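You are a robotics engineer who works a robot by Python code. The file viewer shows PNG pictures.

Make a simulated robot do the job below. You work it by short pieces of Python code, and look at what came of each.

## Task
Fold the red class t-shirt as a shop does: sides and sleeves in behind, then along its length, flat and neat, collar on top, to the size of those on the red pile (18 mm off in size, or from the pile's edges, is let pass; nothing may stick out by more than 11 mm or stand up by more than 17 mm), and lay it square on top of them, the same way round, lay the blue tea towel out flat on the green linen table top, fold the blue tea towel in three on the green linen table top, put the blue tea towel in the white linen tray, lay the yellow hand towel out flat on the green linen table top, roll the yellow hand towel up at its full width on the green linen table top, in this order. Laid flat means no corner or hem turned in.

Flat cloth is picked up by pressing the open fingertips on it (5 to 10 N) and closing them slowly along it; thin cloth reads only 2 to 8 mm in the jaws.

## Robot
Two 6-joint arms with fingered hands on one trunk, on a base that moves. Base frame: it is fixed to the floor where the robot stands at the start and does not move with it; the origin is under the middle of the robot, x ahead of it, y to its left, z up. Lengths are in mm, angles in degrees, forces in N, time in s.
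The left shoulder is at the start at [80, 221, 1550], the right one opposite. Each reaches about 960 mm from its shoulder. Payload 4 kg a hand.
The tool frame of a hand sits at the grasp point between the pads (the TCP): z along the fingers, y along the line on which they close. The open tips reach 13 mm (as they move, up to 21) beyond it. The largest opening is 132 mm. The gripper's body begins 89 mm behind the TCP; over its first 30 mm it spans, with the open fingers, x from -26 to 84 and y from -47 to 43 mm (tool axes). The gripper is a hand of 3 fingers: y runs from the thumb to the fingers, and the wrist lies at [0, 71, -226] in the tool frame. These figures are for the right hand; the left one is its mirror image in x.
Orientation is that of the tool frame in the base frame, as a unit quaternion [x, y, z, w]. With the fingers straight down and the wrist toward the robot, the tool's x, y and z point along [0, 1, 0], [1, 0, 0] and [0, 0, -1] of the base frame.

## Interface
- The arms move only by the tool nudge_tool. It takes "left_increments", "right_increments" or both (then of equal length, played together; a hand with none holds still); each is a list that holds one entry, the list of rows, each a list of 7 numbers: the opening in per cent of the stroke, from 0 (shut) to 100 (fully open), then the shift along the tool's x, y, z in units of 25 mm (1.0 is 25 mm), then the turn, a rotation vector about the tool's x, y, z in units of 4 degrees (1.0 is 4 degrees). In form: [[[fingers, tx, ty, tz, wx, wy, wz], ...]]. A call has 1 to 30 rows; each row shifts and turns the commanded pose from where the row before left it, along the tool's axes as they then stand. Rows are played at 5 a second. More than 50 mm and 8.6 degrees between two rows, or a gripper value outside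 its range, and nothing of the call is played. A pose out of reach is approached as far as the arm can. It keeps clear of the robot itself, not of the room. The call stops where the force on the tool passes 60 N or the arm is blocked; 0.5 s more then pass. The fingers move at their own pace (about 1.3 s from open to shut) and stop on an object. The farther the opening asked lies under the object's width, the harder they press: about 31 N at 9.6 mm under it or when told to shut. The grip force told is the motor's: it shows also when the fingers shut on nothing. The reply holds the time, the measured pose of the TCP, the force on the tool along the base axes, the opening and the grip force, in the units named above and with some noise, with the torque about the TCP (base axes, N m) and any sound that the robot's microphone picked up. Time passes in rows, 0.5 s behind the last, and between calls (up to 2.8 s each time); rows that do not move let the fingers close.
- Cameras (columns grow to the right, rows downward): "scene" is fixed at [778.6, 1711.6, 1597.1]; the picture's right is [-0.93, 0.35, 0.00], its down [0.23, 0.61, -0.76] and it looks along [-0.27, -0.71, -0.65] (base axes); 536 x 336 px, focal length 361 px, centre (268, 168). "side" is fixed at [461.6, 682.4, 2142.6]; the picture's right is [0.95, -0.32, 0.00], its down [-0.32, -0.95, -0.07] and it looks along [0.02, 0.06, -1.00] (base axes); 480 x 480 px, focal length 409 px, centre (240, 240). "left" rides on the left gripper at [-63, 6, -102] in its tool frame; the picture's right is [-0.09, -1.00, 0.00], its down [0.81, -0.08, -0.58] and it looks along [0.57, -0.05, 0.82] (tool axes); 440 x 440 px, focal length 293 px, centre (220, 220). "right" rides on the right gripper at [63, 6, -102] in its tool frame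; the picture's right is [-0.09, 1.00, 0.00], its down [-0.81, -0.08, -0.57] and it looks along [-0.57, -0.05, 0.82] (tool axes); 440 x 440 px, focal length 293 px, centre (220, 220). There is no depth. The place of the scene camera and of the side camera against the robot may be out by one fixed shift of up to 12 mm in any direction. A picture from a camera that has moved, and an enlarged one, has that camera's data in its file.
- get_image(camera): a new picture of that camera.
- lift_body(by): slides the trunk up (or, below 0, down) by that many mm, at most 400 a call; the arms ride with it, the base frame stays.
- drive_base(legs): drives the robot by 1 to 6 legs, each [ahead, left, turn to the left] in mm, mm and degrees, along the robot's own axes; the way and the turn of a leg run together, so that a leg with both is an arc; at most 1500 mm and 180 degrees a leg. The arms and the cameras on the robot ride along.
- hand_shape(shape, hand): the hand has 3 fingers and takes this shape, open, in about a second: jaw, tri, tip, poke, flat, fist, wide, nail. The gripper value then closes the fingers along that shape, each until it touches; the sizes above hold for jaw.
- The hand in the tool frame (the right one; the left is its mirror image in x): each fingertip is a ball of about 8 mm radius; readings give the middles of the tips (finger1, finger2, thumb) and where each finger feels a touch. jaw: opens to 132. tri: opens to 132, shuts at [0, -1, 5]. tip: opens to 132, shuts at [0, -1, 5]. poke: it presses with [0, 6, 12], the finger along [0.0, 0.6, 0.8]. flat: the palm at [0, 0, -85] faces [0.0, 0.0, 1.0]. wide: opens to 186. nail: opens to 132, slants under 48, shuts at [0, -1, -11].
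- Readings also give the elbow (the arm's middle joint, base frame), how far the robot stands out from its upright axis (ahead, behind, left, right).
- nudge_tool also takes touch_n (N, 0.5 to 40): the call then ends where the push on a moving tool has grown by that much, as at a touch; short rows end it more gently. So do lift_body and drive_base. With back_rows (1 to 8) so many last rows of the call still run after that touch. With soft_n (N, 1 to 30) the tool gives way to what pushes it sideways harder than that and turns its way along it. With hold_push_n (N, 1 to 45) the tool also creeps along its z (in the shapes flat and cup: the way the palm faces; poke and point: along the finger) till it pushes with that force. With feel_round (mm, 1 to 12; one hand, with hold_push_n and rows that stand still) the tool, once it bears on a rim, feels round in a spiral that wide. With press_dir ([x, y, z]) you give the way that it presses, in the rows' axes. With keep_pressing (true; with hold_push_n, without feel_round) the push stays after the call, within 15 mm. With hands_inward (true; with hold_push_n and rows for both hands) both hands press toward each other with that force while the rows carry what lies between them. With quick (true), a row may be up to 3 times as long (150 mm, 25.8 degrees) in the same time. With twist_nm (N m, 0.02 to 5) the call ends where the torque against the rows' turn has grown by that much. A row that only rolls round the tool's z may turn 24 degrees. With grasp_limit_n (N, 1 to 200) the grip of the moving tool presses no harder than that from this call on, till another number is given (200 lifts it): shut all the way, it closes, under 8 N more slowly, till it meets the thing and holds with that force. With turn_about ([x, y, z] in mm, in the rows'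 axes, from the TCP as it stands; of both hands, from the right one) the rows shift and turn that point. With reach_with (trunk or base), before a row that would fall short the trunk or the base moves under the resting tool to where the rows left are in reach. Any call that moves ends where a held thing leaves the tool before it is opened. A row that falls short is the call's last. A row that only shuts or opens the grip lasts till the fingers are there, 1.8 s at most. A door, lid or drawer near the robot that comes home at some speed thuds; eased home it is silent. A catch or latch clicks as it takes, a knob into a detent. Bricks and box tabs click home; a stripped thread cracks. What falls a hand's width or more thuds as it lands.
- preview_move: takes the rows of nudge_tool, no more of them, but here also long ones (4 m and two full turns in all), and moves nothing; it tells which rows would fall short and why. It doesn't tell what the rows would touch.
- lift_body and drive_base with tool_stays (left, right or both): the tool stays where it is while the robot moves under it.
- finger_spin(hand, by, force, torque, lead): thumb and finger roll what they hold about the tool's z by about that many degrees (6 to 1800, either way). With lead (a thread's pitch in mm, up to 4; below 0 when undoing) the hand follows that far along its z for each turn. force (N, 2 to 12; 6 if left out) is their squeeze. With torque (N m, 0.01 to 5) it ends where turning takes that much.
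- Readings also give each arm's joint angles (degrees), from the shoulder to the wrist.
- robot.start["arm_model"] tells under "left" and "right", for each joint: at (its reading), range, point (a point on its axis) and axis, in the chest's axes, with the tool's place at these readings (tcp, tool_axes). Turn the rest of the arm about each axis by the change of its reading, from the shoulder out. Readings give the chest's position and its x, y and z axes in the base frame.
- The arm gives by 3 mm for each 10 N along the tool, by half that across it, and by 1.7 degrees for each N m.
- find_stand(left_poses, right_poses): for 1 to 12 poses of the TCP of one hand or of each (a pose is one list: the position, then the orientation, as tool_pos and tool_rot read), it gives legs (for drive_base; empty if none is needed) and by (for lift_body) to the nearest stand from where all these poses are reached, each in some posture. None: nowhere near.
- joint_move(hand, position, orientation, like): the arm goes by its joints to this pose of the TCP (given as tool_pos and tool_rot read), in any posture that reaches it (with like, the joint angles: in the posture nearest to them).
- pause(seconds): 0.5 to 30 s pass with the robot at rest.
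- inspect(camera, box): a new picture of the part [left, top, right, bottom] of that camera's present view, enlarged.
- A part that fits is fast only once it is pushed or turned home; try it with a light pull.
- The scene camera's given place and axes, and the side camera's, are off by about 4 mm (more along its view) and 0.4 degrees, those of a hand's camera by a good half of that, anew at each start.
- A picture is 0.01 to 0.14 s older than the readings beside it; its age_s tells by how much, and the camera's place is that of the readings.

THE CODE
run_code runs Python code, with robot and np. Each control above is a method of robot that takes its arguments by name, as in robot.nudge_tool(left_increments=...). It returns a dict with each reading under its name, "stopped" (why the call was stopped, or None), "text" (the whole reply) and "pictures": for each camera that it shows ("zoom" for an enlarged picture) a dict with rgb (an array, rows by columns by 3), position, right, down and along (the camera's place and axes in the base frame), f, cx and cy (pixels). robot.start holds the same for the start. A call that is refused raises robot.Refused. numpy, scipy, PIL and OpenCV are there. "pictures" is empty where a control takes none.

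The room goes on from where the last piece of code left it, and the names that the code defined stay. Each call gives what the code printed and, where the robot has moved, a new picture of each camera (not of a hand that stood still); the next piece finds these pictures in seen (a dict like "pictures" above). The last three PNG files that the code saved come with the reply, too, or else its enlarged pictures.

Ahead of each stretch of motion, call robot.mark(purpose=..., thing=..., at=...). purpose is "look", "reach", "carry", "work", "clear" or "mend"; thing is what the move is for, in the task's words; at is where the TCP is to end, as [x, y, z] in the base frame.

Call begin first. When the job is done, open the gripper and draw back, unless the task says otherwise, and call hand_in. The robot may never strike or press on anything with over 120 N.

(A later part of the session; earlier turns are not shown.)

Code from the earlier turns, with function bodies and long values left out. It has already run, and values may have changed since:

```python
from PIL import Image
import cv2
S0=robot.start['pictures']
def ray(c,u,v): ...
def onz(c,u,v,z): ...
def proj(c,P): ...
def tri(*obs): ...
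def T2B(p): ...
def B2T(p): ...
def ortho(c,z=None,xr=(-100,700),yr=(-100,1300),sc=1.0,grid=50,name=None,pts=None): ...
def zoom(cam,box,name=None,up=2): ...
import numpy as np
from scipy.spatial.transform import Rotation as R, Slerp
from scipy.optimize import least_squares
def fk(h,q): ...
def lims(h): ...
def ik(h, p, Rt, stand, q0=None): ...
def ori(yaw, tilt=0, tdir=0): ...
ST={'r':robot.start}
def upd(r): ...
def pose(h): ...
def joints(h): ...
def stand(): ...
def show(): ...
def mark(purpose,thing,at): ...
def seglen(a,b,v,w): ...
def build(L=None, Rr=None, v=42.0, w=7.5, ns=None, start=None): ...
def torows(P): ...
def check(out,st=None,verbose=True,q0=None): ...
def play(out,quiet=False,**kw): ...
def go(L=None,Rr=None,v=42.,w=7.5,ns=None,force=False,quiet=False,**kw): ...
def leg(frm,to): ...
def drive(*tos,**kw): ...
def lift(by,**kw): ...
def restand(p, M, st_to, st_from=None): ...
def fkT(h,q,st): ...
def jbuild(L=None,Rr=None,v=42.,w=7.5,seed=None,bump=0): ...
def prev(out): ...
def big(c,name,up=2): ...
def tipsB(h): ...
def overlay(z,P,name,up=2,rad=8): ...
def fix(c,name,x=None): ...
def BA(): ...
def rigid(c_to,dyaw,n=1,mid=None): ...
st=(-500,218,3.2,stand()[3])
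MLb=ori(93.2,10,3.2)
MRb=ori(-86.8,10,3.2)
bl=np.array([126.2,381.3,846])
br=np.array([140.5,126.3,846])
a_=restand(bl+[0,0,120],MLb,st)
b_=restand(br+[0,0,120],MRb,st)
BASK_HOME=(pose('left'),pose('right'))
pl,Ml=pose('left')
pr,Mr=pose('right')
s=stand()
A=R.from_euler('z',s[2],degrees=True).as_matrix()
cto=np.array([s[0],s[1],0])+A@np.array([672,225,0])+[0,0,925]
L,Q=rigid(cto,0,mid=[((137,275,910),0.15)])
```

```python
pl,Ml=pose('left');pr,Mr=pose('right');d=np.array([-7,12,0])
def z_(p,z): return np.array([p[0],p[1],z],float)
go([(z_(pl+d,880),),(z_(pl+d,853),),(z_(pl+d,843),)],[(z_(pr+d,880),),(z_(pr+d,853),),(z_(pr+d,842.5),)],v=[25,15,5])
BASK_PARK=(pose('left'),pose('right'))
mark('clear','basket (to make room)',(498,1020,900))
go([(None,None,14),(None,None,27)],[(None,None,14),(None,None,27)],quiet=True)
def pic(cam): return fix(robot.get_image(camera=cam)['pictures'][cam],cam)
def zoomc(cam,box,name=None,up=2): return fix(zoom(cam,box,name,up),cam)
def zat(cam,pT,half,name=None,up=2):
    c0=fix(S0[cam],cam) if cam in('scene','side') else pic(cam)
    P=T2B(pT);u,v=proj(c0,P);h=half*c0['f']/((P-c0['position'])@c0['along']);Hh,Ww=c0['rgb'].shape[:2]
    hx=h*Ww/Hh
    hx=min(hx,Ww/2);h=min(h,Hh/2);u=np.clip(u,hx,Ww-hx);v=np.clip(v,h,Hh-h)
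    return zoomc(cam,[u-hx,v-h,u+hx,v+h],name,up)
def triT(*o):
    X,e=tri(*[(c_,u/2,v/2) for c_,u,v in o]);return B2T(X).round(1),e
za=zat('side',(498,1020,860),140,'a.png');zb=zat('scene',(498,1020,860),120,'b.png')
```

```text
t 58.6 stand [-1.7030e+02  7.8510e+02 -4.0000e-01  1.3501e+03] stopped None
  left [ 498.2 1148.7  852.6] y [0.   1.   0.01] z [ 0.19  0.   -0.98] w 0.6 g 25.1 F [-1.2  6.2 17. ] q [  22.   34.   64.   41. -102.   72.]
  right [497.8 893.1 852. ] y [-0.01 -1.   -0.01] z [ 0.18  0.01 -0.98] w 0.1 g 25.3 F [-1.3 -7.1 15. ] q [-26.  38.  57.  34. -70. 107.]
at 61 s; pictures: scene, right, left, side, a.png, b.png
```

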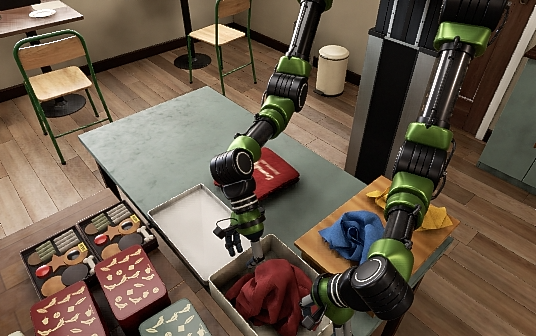

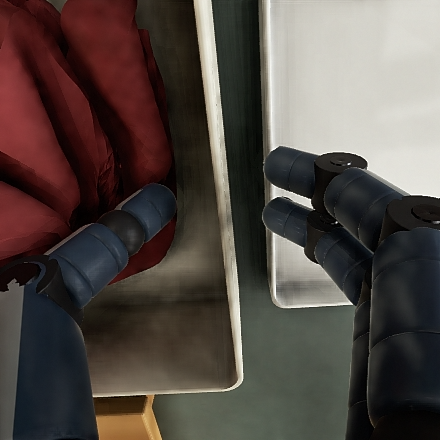

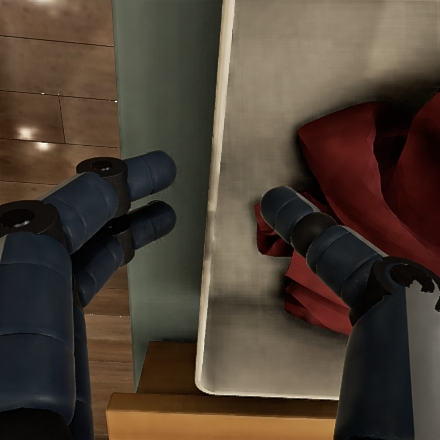

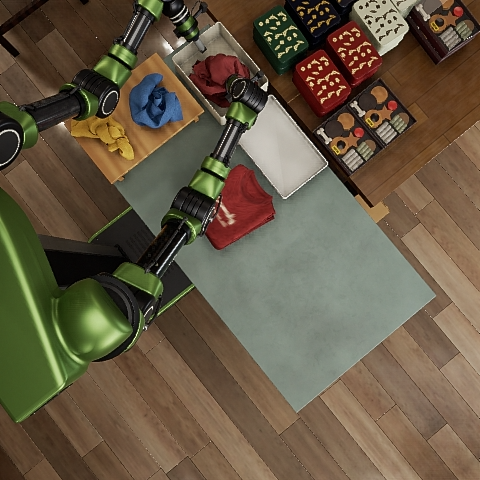

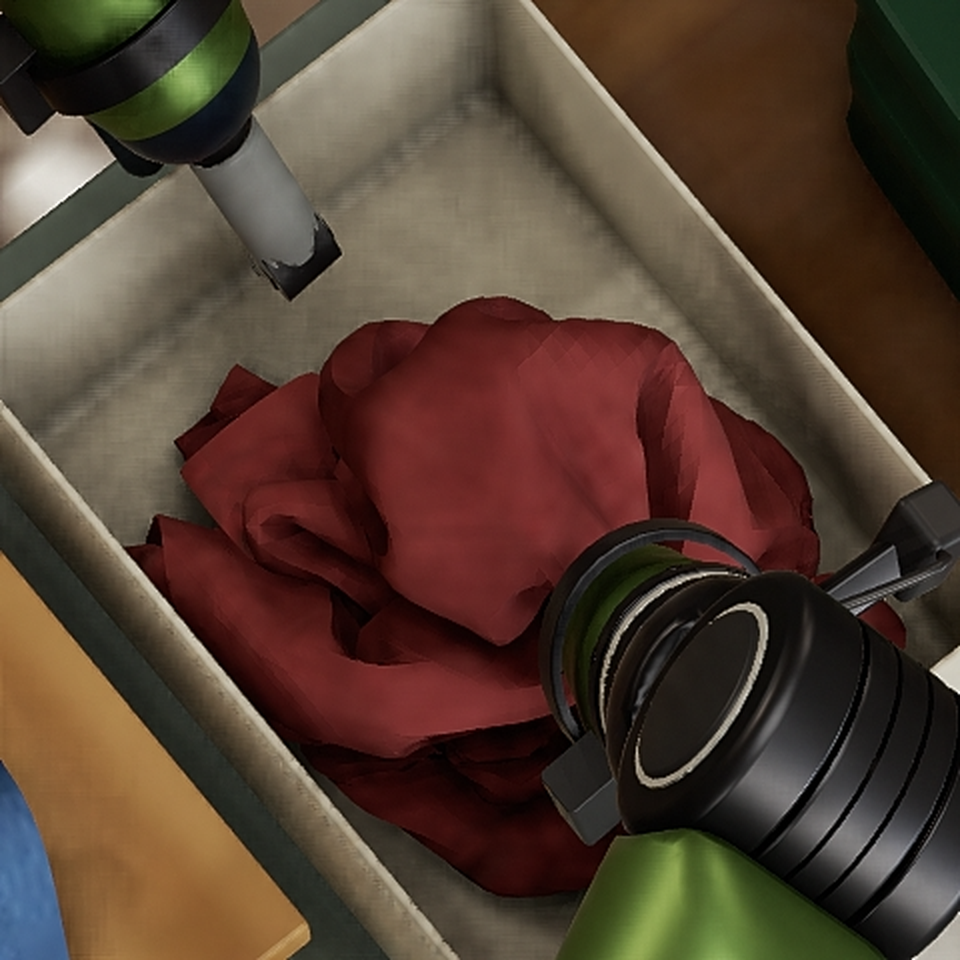

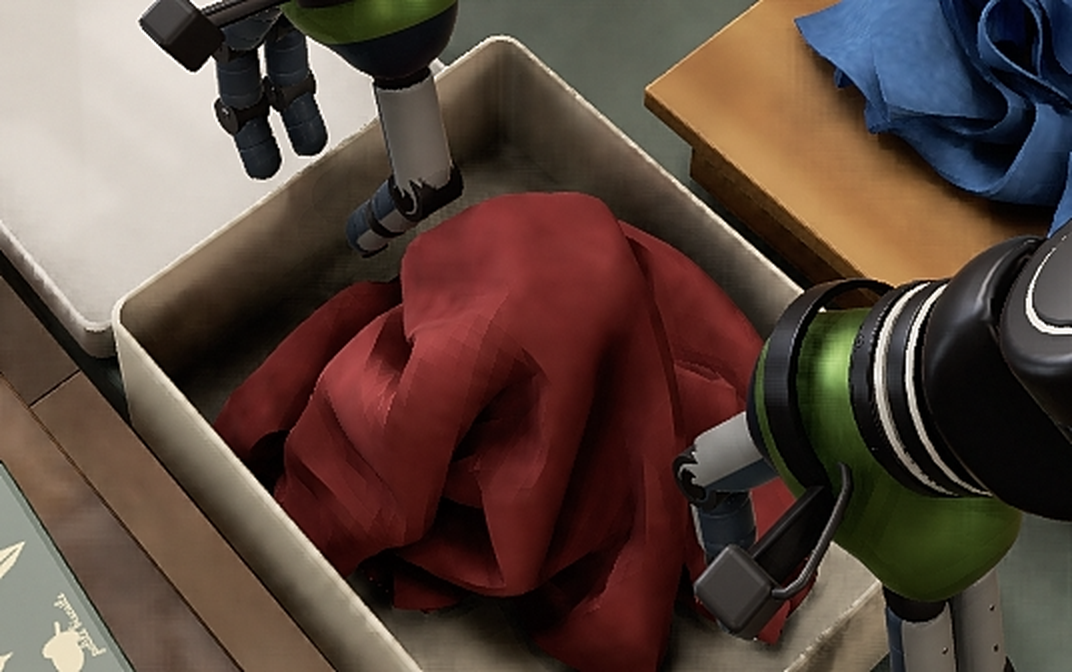

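```python
show()
zl=zoomc('left',[220,80,440,340],'a.png')
zr=zoomc('right',[0,0,260,300],'b.png')
print(triT((za,480,500),(zb,520,260)), triT((za,502,645),(zb,600,200)))
```

```text
t 61.0 stand [-1.7030e+02  7.8510e+02 -4.0000e-01  1.3508e+03] stopped None
  left [ 499.  1146.5  842.6] y [0. 1. 0.] z [ 0.17  0.   -0.98] w 34.7 g 0.0 F [0.3 0.4 0. ] q [  22.   34.   64.   41. -102.   72.]
  right [497.6 893.7 842.6] y [-0.01 -1.   -0.01] z [ 0.17  0.   -0.98] w 36.7 g 0.0 F [ 0.2 -0.5 -0.4] q [-26.  38.  57.  34. -70. 107.]
(array([ 486.6, 1001.2,  896. ]), [2.7, 2.7]) (array([454.8, 982.8, 880.5]), [16.2, 16.2])
at 61 s; pictures: a.png, b.png
```

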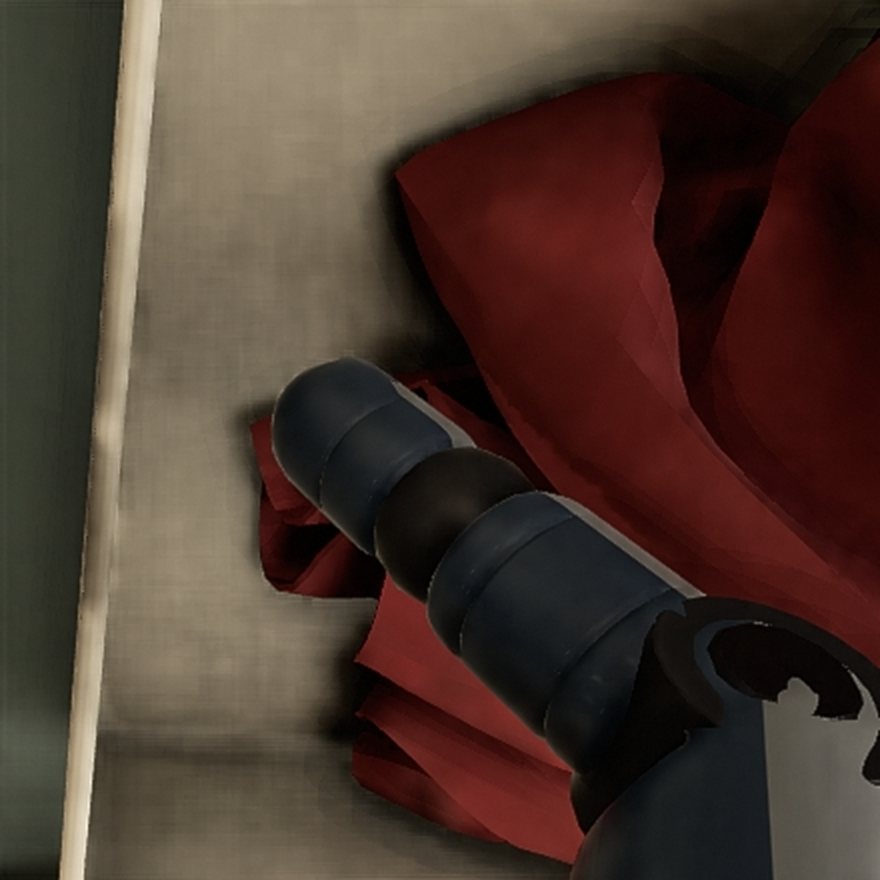

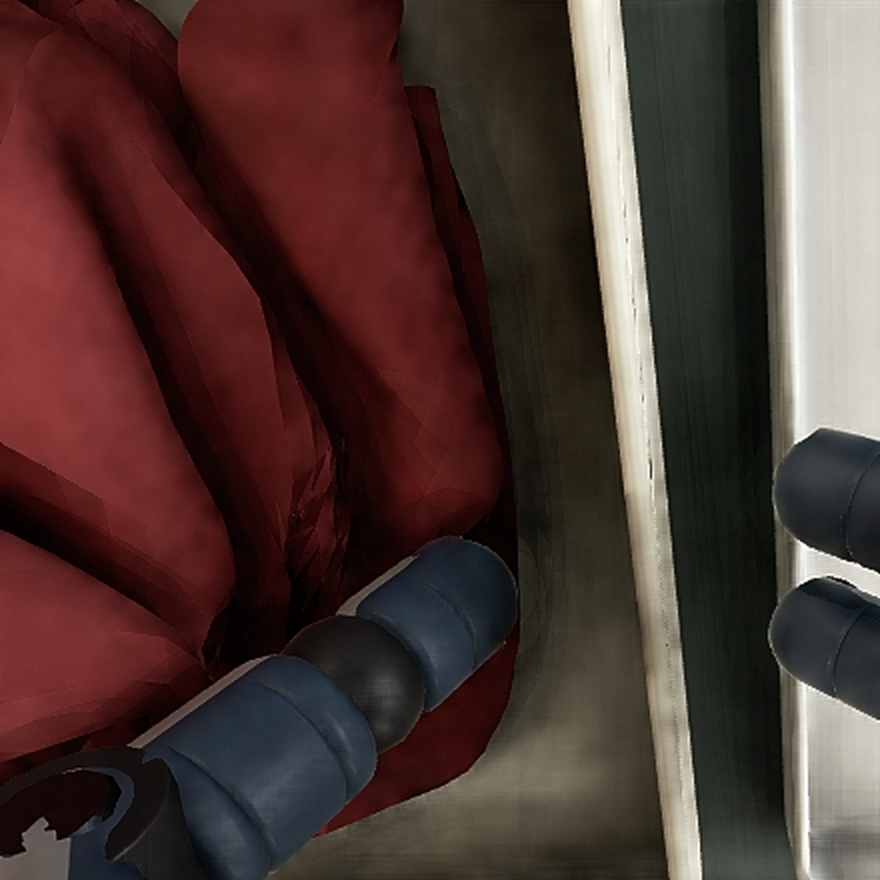

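```python
zb2=zat('scene',(505,1090,810),70,'b.png')
# the earlier side picture, carried along with the basket
h0=(BASK_HOME[0][0]+BASK_HOME[1][0])/2;h1=(pose('left')[0]+pose('right')[0])/2
def carried(c,dyaw,h0,h1):
    A=R.from_euler('z',dyaw,degrees=True).as_matrix();a0=T2B(z_(h0,0));a1=T2B(z_(h1,0))
    return {**c,'position':a1+A@(c['position']-a0),'right':A@c['right'],'down':A@c['down'],'along':A@c['along']}
old=dict(fix(S0['side'],'side'));k=480/84;old.update(f=S0['side']['f']*k,cx=(240-240)*k,cy=(240-288)*k)
oldc=carried(old,-3.3,h0,h1)
print('corner',triT((zl,400,178),(oldc,325,157)))
print('ridge',triT((zl,660,75),(oldc,465,225)))
print('c2',triT((zl,358,660),(oldc,123,369),(za,183,468)))
print('c3',triT((zl,358,714),(oldc,106,412),(za,160,518)))
print('c4',triT((zl,252,425),(oldc,168,215),(za,240,367)))
```

```text
corner (array([ 524.6, 1104.1,  779.8]), [0.7, 0.7])
ridge (array([ 543. , 1061.1,  771.7]), [0.9, 0.9])
c2 (array([ 443.7, 1102.6,  808.4]), [1.1, 1.7, 1.2])
c3 (array([ 429.9, 1097.4,  804. ]), [2.0, 2.7, 0.9])
c4 (array([ 481.1, 1124.6,  792.6]), [1.2, 1.6, 0.9])
at 61 s; pictures: b.png
```

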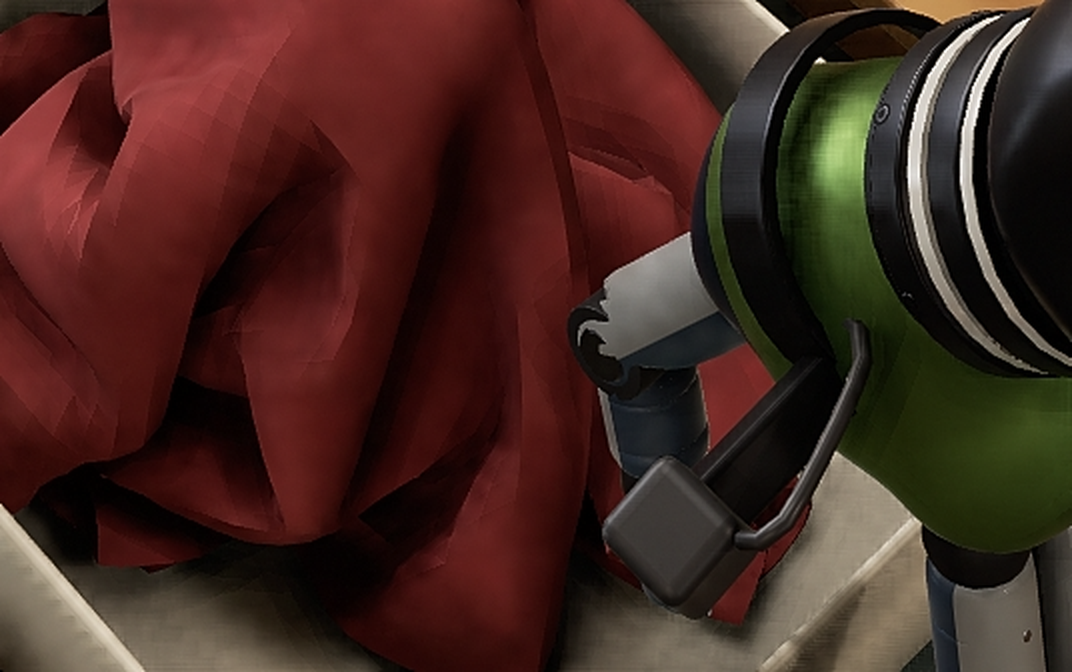

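```python
mark('reach','red class t-shirt',(487,1002,950))
pl,Ml=pose('left');pr,Mr=pose('right')
go([(z_(pl,900),None,30),((495,1110,950),None,40),((480,1003,955),ori(90,10,0),55)],[(z_(pr,900),None,30),((470,800,960),ori(-90,15,0),40),((400,590,1000),ori(-90,25,0),55)],v=[30,42,42])
za=zat('side',(490,1005,880),110,'a.png');zb=zat('scene',(490,1005,890),90,'b.png');cl=pic('left');big(cl,'c.png')
```

```text
t 63.9 stand [-1.7030e+02  7.8510e+02 -4.0000e-01  1.3502e+03] stopped None
  left [ 479.8 1002.9  955.4] y [0. 1. 0.] z [ 0.17  0.   -0.98] w 72.5 g 0.0 F [-0.3  0.5  0. ] q [   8.   29.   91.   44. -110.   98.]
  right [ 399.   587.1 1003. ] y [ 0. -1.  0.] z [ 0.42 -0.   -0.91] w 71.4 g 0.0 F [0.  0.1 1.2] q [   6.   14.  121.   45. -108.   99.]
at 64 s; pictures: scene, right, left, side, a.png, b.png, c.png
```

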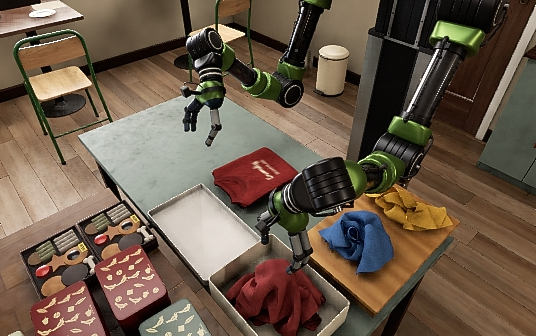

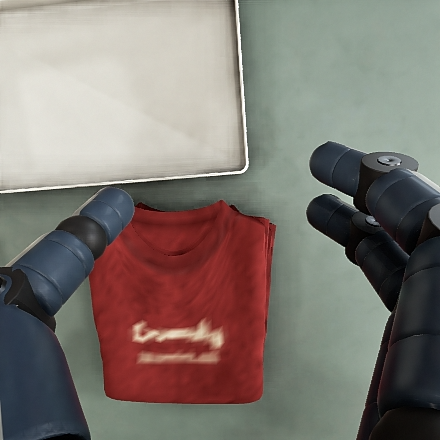

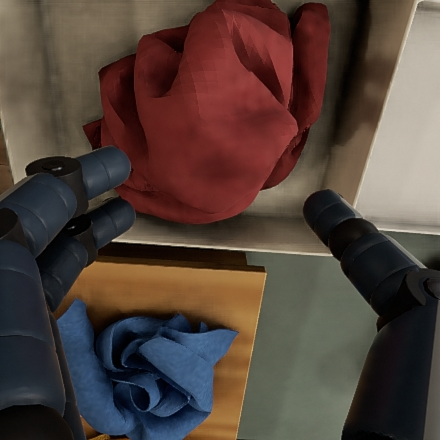

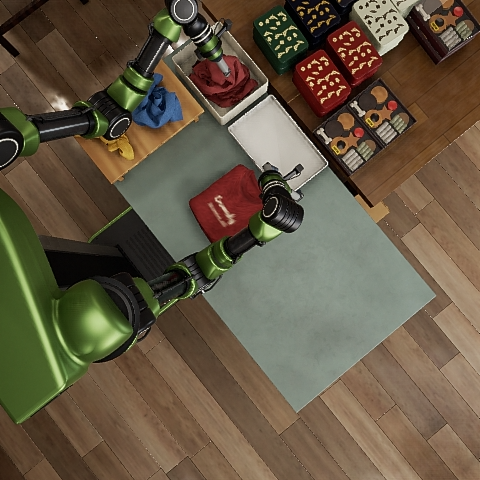

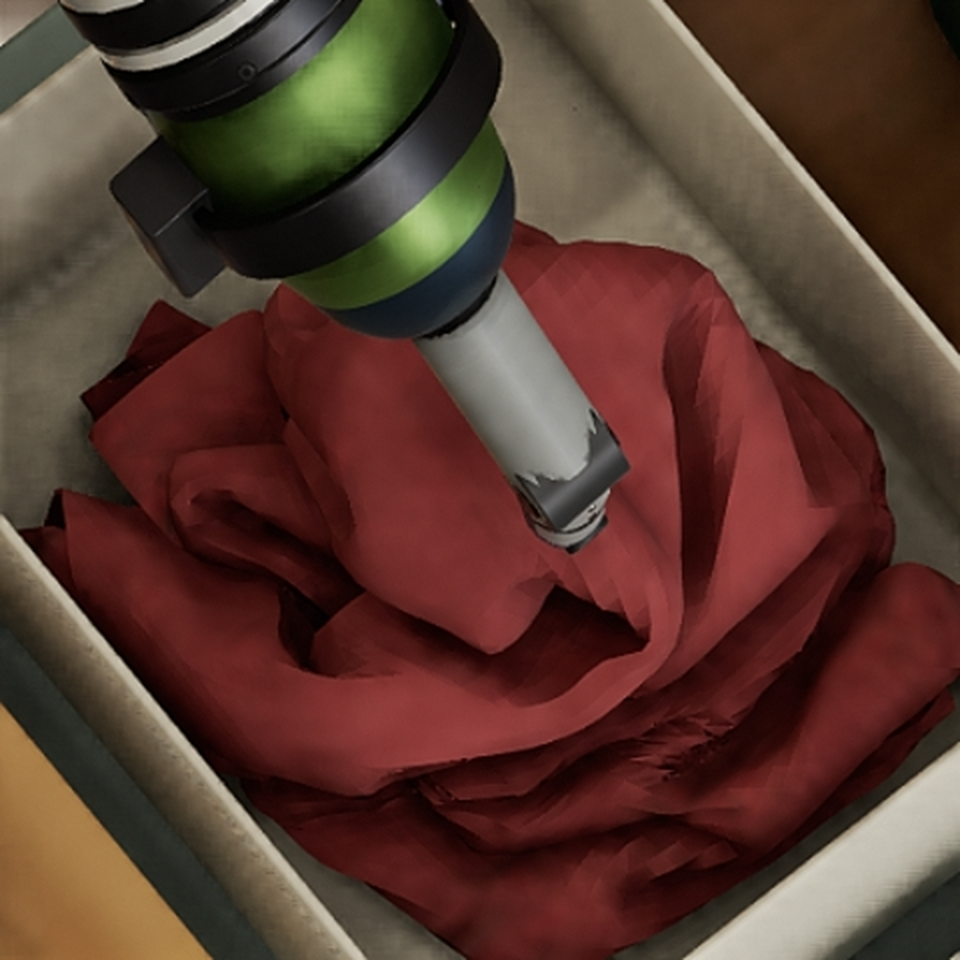

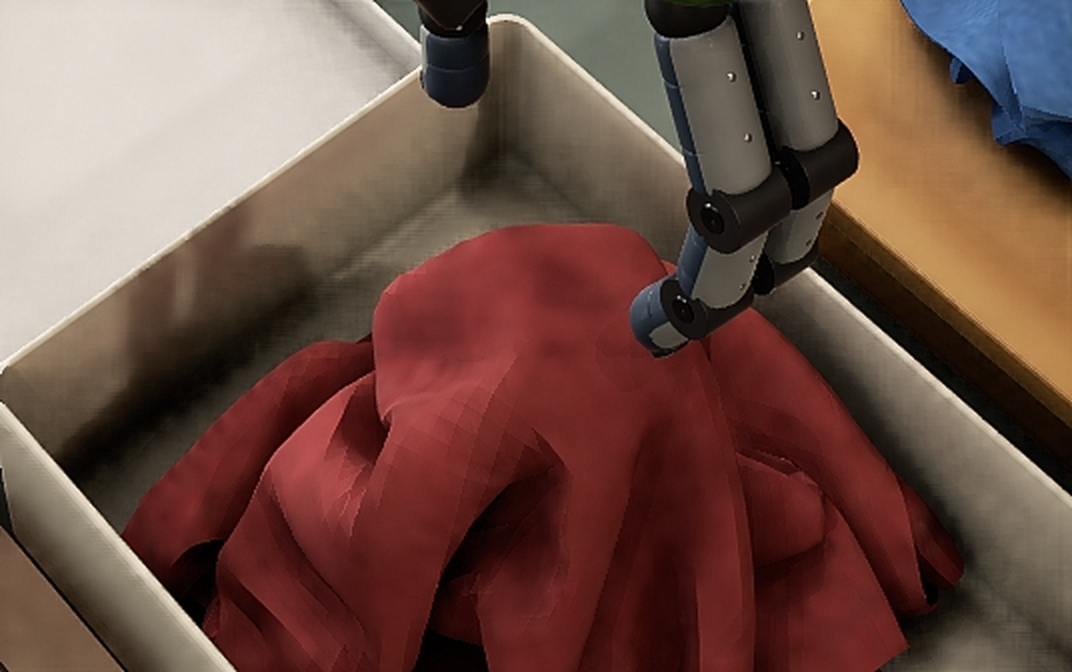

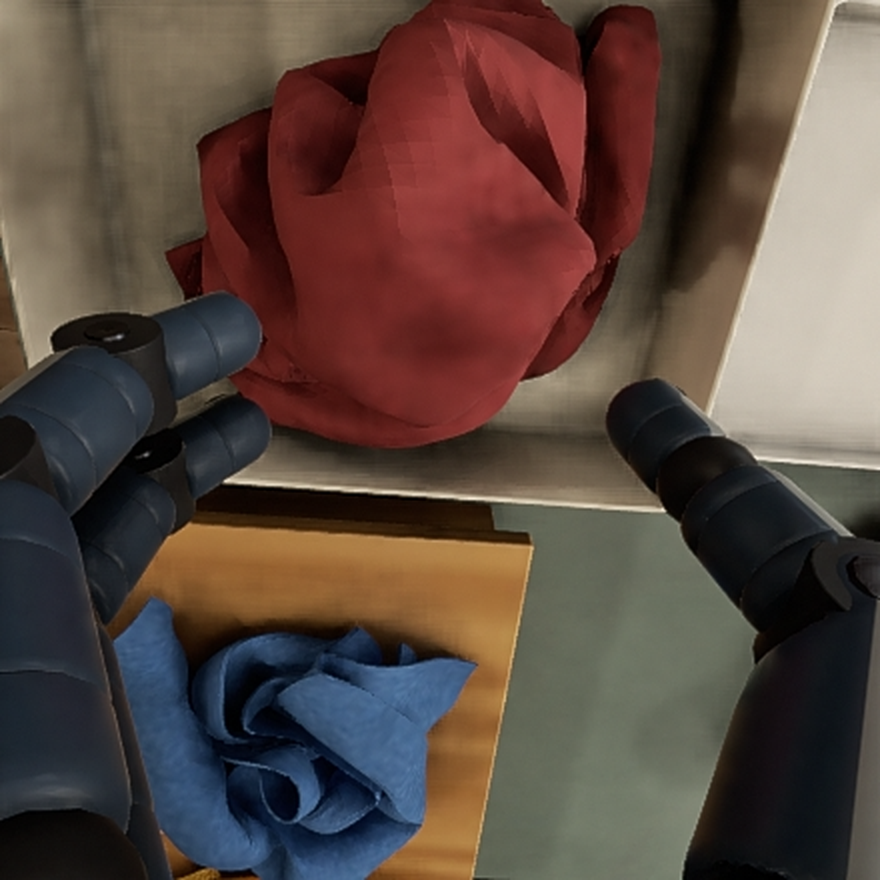

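```python
PILE_R=fix(seen['right'],'right');PILE_RZ=zoomc('right',[70,180,300,420])
print(triT((cl,595,262),(zb,383,295)),triT((cl,450,400),(zb,610,228)))
go([((480,1003,905),None,62),((480,1003,878),None,62)],v=[28,15],quiet=True)
go([(None,None,30),(None,None,0)],grasp_limit_n=30)
print(ST['r']['left_fingertips'],ST['r'].get('left_touch'))
mark('carry','red class t-shirt',(400,1000,1400))
go([((480,1003,960),ori(90,15,0))],v=25)
```

```text
(array([501.2, 950.8, 862.6]), [0.6, 0.6]) (array([461.2, 998.2, 905. ]), [2.2, 2.2])
t 67.5 stand [-1.7030e+02  7.8510e+02 -4.0000e-01  1.3502e+03] stopped None
  left [ 481.1 1003.   877. ] y [0. 1. 0.] z [ 0.17  0.   -0.98] w 4.4 g 0.1 F [ 0.3  0.1 -0.1] q [   8.   25.   83.   42. -101.   90.]
  right [ 398.9  587.  1003.3] y [-0.01 -1.    0.01] z [ 0.42 -0.01 -0.91] w 71.4 g 0.1 F [-0.9 -0.5 -0.3] q [   6.   14.  121.   45. -108.  100.]
[[-11.5, 11.3, 5.8], [11.7, 15.0, 6.1], [0.7, -11.6, 4.5]] [[-12.3, 2.9, 4.8], [10.7, 1.7, 5.0], [-0.7, -0.1, 3.1]]
t 69.1 stand [-1.7030e+02  7.8510e+02 -4.0000e-01  1.3502e+03] stopped None
  left [ 476.6 1003.4  960.9] y [ 0.    1.   -0.01] z [ 0.25 -0.01 -0.97] w 0.0 g 29.8 F [ 0.3  0.8 -0.6] q [   8.   26.   96.   44. -108.   96.]
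  right [ 398.9  587.  1003.3] y [-0.01 -1.    0.01] z [ 0.42 -0.01 -0.91] w 71.4 g 0.0 F [ 0.3 -0.   0.4] q [   6.   14.  121.   45. -108.  100.]
at 69 s; pictures: scene, left, side, 062_zoom.png
```

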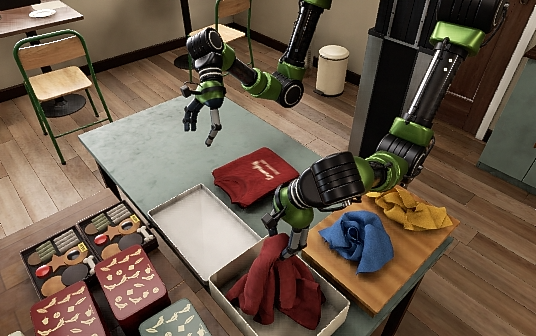

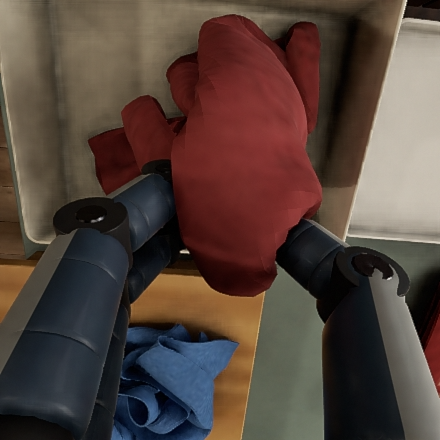

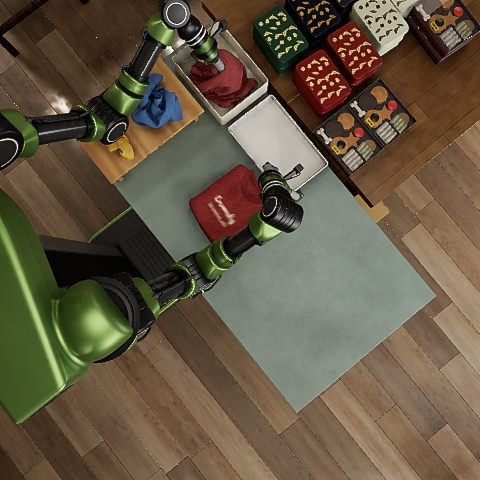

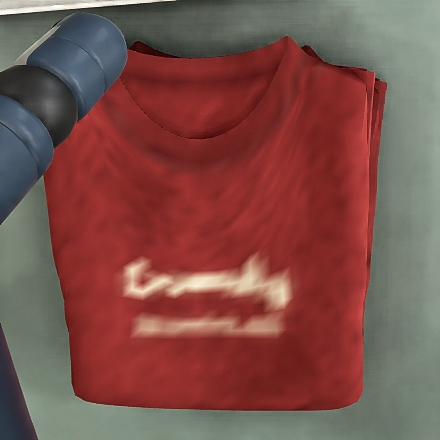

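```python
go([((480,1003,1080),ori(90,35,0)),((470,1000,1200),ori(90,55,0))],v=40)
lift(200)
```

```text
t 71.7 stand [-1.7030e+02  7.8510e+02 -4.0000e-01  1.3502e+03] stopped None
  left [ 471.4  999.4 1198.6] y [-0.  1.  0.] z [ 0.82  0.   -0.58] w 0.0 g 30.3 F [ 0.1 -0.  -0.5] q [  10.   27.  129.   49. -101.   94.]
  right [ 398.9  587.  1003.2] y [-0.01 -1.    0.01] z [ 0.42 -0.01 -0.91] w 71.4 g 0.1 F [-0.3  0.6 -0.2] q [   6.   14.  121.   45. -108.  100.]
t 74.6 stand [-1.7030e+02  7.8510e+02 -4.0000e-01  1.5489e+03] stopped None
  left [ 470.3  999.3 1398.2] y [-0.  1.  0.] z [ 0.82  0.   -0.57] w 0.0 g 30.1 F [ 0.  -0.2  0. ] q [  10.   27.  129.   49. -101.   94.]
  right [ 399.   589.3 1199.8] y [-0.01 -1.    0.01] z [ 0.42 -0.01 -0.91] w 71.4 g 0.0 F [-0.7  0.4 -0.1] q [   6.   13.  121.   45. -108.   99.]
at 75 s; pictures: scene, right, left, side
```

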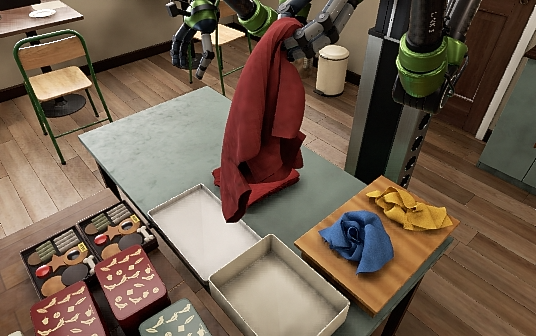

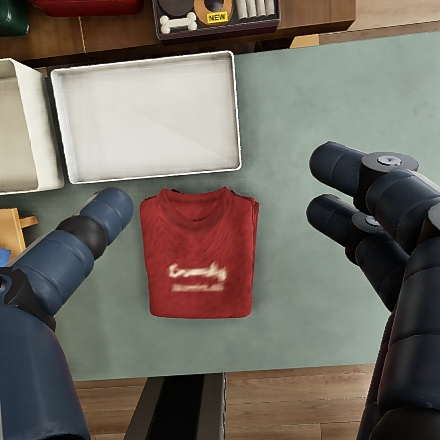

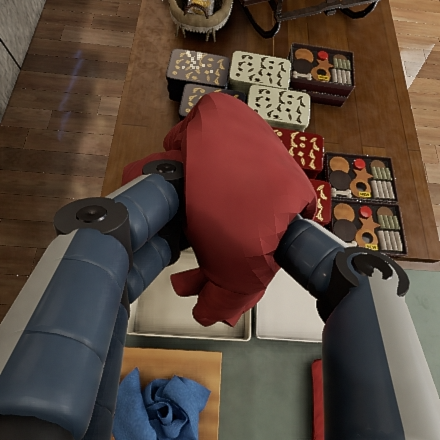

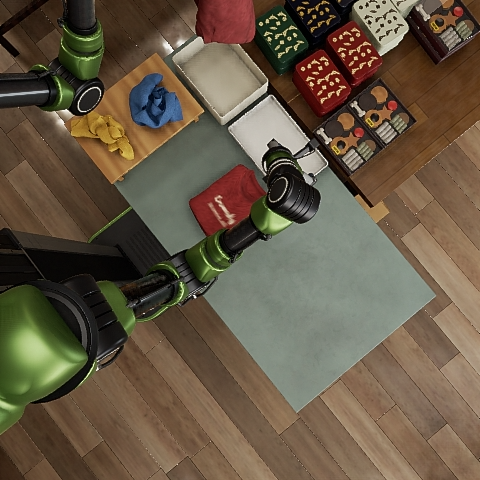

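```python
PILE_R2=fix(seen['right'],'right')
zb=zoomc('scene',[170,5,360,125],'a.png');zb2=zoomc('scene',[170,110,360,230],'b.png')
zl=zoomc('left',[140,200,290,350],'c.png')
```

```text
at 77 s; pictures: a.png, b.png, c.png
```

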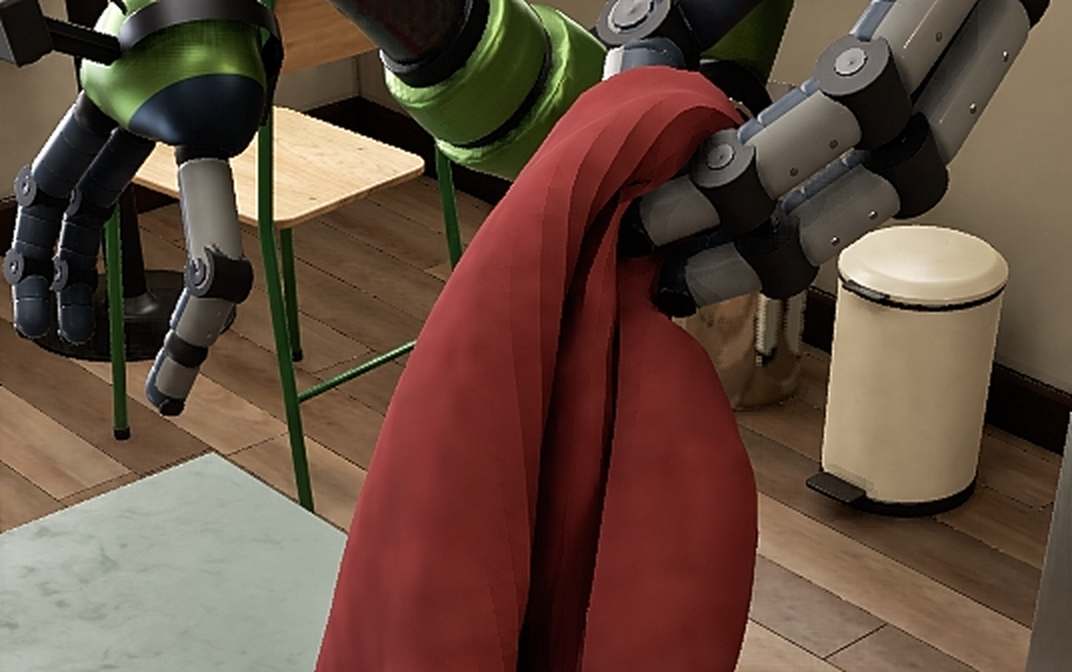

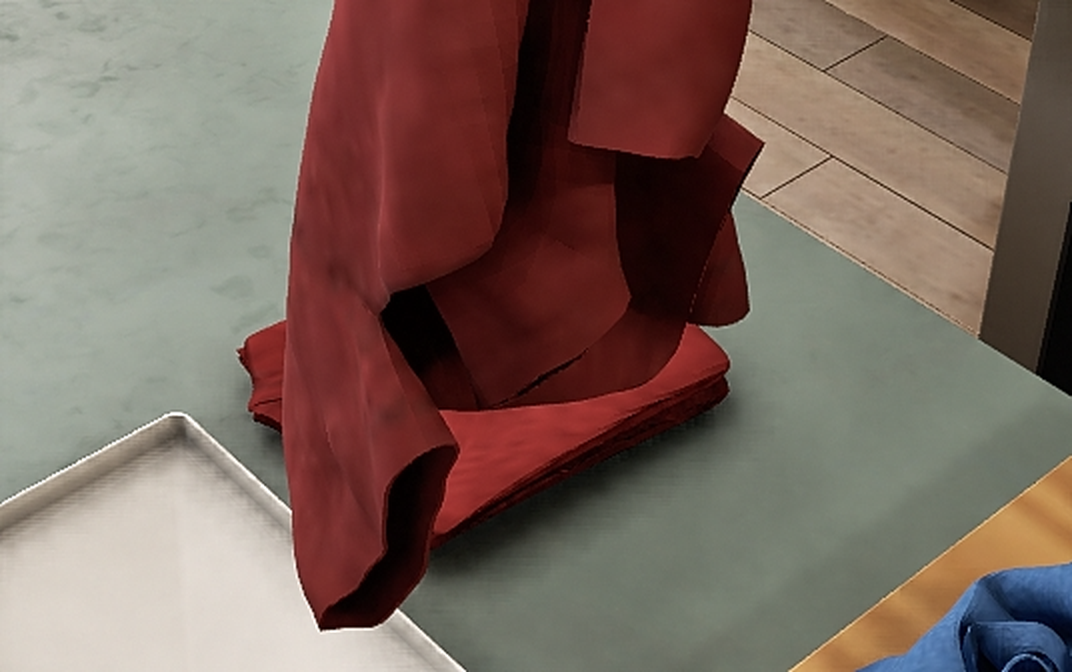

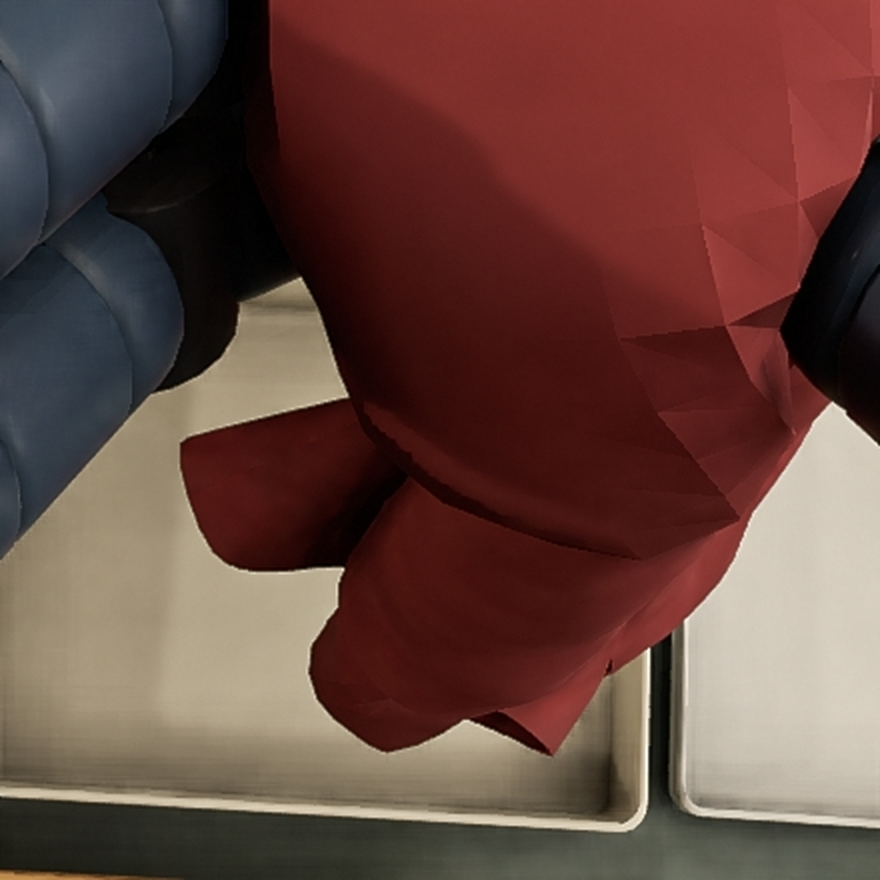

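```python
def ozx(zdir,xhint):
    z=np.array(zdir,float);z/=np.linalg.norm(z);x=np.array(xhint,float);x-=z*(x@z);x/=np.linalg.norm(x);return np.stack([x,np.cross(z,x),z],1)
def ozy(zdir,yhint):
    z=np.array(zdir,float);z/=np.linalg.norm(z);y=np.array(yhint,float);y-=z*(y@z);y/=np.linalg.norm(y);return np.stack([np.cross(y,z),y,z],1)
def dirv(az,el): a,e=np.radians([az,el]);return np.array([np.cos(a)*np.cos(e),np.sin(a)*np.cos(e),np.sin(e)])
def camT(h,p,M):
    s=1 if h=='right' else -1
    return p+M@np.array([63*s,6,-102]),M@np.array([-.57*s,-.05,.82])
print('sleeve',triT((zb2,320,628),(zl,185,440)),triT((zb2,457,445),(zl,185,440)),triT((zb2,765,145),(zl,552,755)),triT((zb2,570,142),(zl,315,670)))
st=(-250,370,0,1549)
ML=ori(90,55,0);MR=ozx(dirv(55,-5),[0,0,1])
a_=restand((330,400,1340),ML,st);b_=restand((130,130,1260),MR,st)
print(camT('right',np.array([130,130,1260]),MR))
out=jbuild(a_,b_+(60,),v=35);check(out);prev(out);print(np.array([x[0] for x in out['left']]).round())
```

```text
sleeve (array([ 536.3, 1011.2, 1107.1]), [57.1, 57.1]) (array([ 508.2, 1014.7, 1167.3]), [36.5, 36.5]) (array([ 417.9,  980.9, 1220.1]), [14.1, 14.1]) (array([ 455.4,  990.4, 1240.5]), [25.9, 25.9])
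(array([  79.78214443,   47.82078889, 1331.65015174]), array([ 0.39909074,  0.65713299, -0.63929869]))
Traceback (most recent call last):
  File "code28", line 15, in <module>
    out=jbuild(a_,b_+(60,),v=35);check(out);prev(out);print(np.array([x[0] for x in out['left']]).round())
Exception: right unreachable 85.5
at 77 s; pictures: none, as the robot has not moved
```

```python
def lookpose(h,target,dist,st,q0=None,azel=None,wdir=200):
    q0=joints(h) if q0 is None else q0;L=lims(h)
    def f(q):
        p,M,pts=fkT(h,q,st);c_,a=camT(h,p,M);d=np.array(target)-c_;n=np.linalg.norm(d)
        r=list((a-d/n)*600)+[(n-dist)]+list((q-q0)*0.35)
        if azel is not None: r+=list((d/n-dirv(*azel))*wdir)
        return r
    s=least_squares(f,np.clip(q0,L[:,0]+11,L[:,1]-11),bounds=(L[:,0]+10,L[:,1]-10))
    p,M,pts=fkT(h,s.x,st);c_,a=camT(h,p,M)
    print('q',s.x.round(),'p',p.round(),'z',M[:,2].round(2),'y',M[:,1].round(2),'cam',c_.round(),a.round(2),'elbow',pts[2].round(),'wrist',pts[4].round())
    return p,M,s.x
pR,MR,qR=lookpose('right',(380,400,1150),380,st,azel=(70,-15))
pR,MR,qR=lookpose('right',(380,400,1150),380,st,azel=(70,-25))
```

```text
q [ 22. -11. 124.  81. -50. 124.] p [ 303.  160. 1217.] z [ 0.69  0.51 -0.51] y [-0.53 -0.12 -0.84] cam [ 260.   54. 1252.] [ 0.31  0.91 -0.27] elbow [-197.  158. 1174.] wrist [ 109.   36. 1274.]
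q [ 19.  -8. 129.  78. -55. 117.] p [ 308.  175. 1261.] z [ 0.73  0.45 -0.52] y [-0.39 -0.36 -0.85] cam [ 267.   76. 1315.] [ 0.3   0.85 -0.43] elbow [-178.  150. 1172.] wrist [ 117.   50. 1318.]
at 77 s; pictures: none, as the robot has not moved
```

```python
pR,MR,qR=lookpose('right',(380,400,1150),380,st,azel=(70,-15))
a_=restand((370,400,1340),ML,st);b_=restand(pR,MR,st)
out=jbuild(a_,b_+(60,),v=30,seed={'right':qR});check(out)
if prev(out):
    mark('carry','red class t-shirt',(370,400,1340))
    play(out,quiet=True);drive((-265,385,0))
```

```text
q [ 22. -11. 124.  81. -50. 124.] p [ 303.  160. 1217.] z [ 0.69  0.51 -0.51] y [-0.53 -0.12 -0.84] cam [ 260.   54. 1252.] [ 0.31  0.91 -0.27] elbow [-197.  158. 1174.] wrist [ 109.   36. 1274.]
left rows 13 err (0, 0) margin (14, 0, array([  11.,   27.,  129.,   49., -101.,   94.])) jump 2 qend [-18.  18. 129.  25. -86. 100.]
right rows 13 err (0, 0) margin (7, 0, array([   5.,   13.,  121.,   44., -108.,  100.])) jump 4 qend [ 22. -11. 124.  81. -50. 124.]
every row is in reach
t 83.9 stand [-2.6130e+02  3.7890e+02  4.0000e-01  1.5489e+03] stopped None
  left [ 356.7  411.9 1341.5] y [-0.  1. -0.] z [ 0.82 -0.   -0.57] w 0.0 g 30.1 F [ 0.2 -0.3 -0.7] q [-19.  18. 129.  24. -86. 100.]
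  right [ 289.2  172.8 1218.1] y [-0.53 -0.12 -0.84] z [ 0.69  0.52 -0.5 ] w 76.0 g 0.1 F [ 0.5 -0.4 -0.2] q [ 22. -10. 124.  82. -51. 124.]
at 84 s; pictures: scene, right, left, side
```

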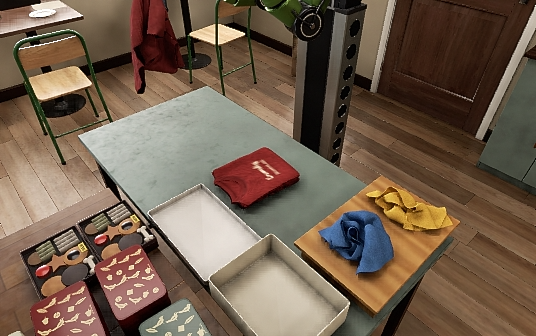

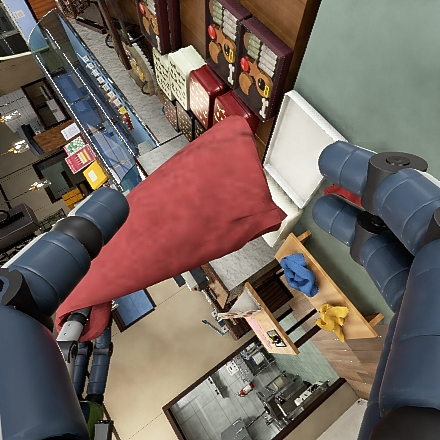

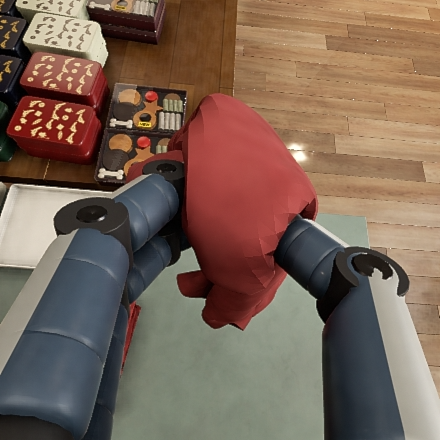

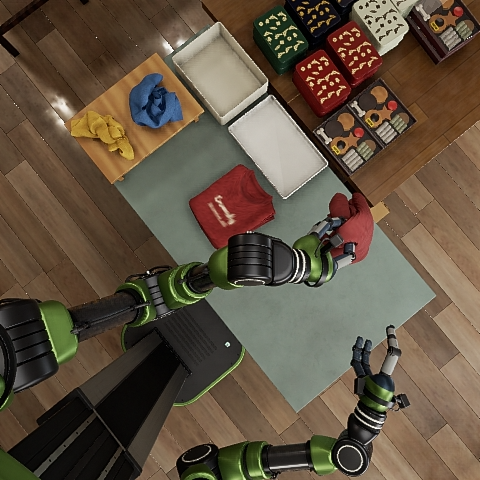

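```python
def upright(c,size=960,look=None,f=None):
    # the same camera place, turned so that up is up
    al=np.array(c['along']) if look is None else (T2B(look)-c['position']);al=al/np.linalg.norm(al)
    rt=np.cross(al,[0,0,1.]);rt/=np.linalg.norm(rt);dn=np.cross(al,rt);n=size//2
    f=f or c['f']*n/c['rgb'].shape[0]
    jj,ii=np.meshgrid(np.arange(size),np.arange(size));D=al+((jj+.5-n)/2/f)[...,None]*rt+((ii+.5-n)/2/f)[...,None]*dn
    uv=(proj(c,c['position']+D*100)-.5).astype(np.float32);im=cv2.remap(np.ascontiguousarray(c['rgb']),uv[...,0],uv[...,1],cv2.INTER_CUBIC)
    return {'position':c['position'],'right':rt,'down':dn,'along':al,'f':f,'cx':n/2,'cy':n/2,'rgb2':im}
def gam(im,g=0.75): return (255*(im/255.)**g).astype(np.uint8)
def sv(im,name,g=0.75): Image.fromarray(gam(im,g)).save(name)
zr=zoomc('right',[40,90,310,360]);ur=upright(zr,look=(370,410,1170));sv(ur['rgb2'],'a.png')
zb=zoomc('scene',[90,0,240,96]);sv(cv2.resize(zb['rgb'],None,fx=2,fy=2,interpolation=cv2.INTER_CUBIC),'b.png')
za=zoomc('side',[300,180,390,270]);sv(cv2.resize(za['rgb'],None,fx=2,fy=2,interpolation=cv2.INTER_CUBIC),'c.png')
```

```text
at 87 s; pictures: a.png, b.png, c.png
```

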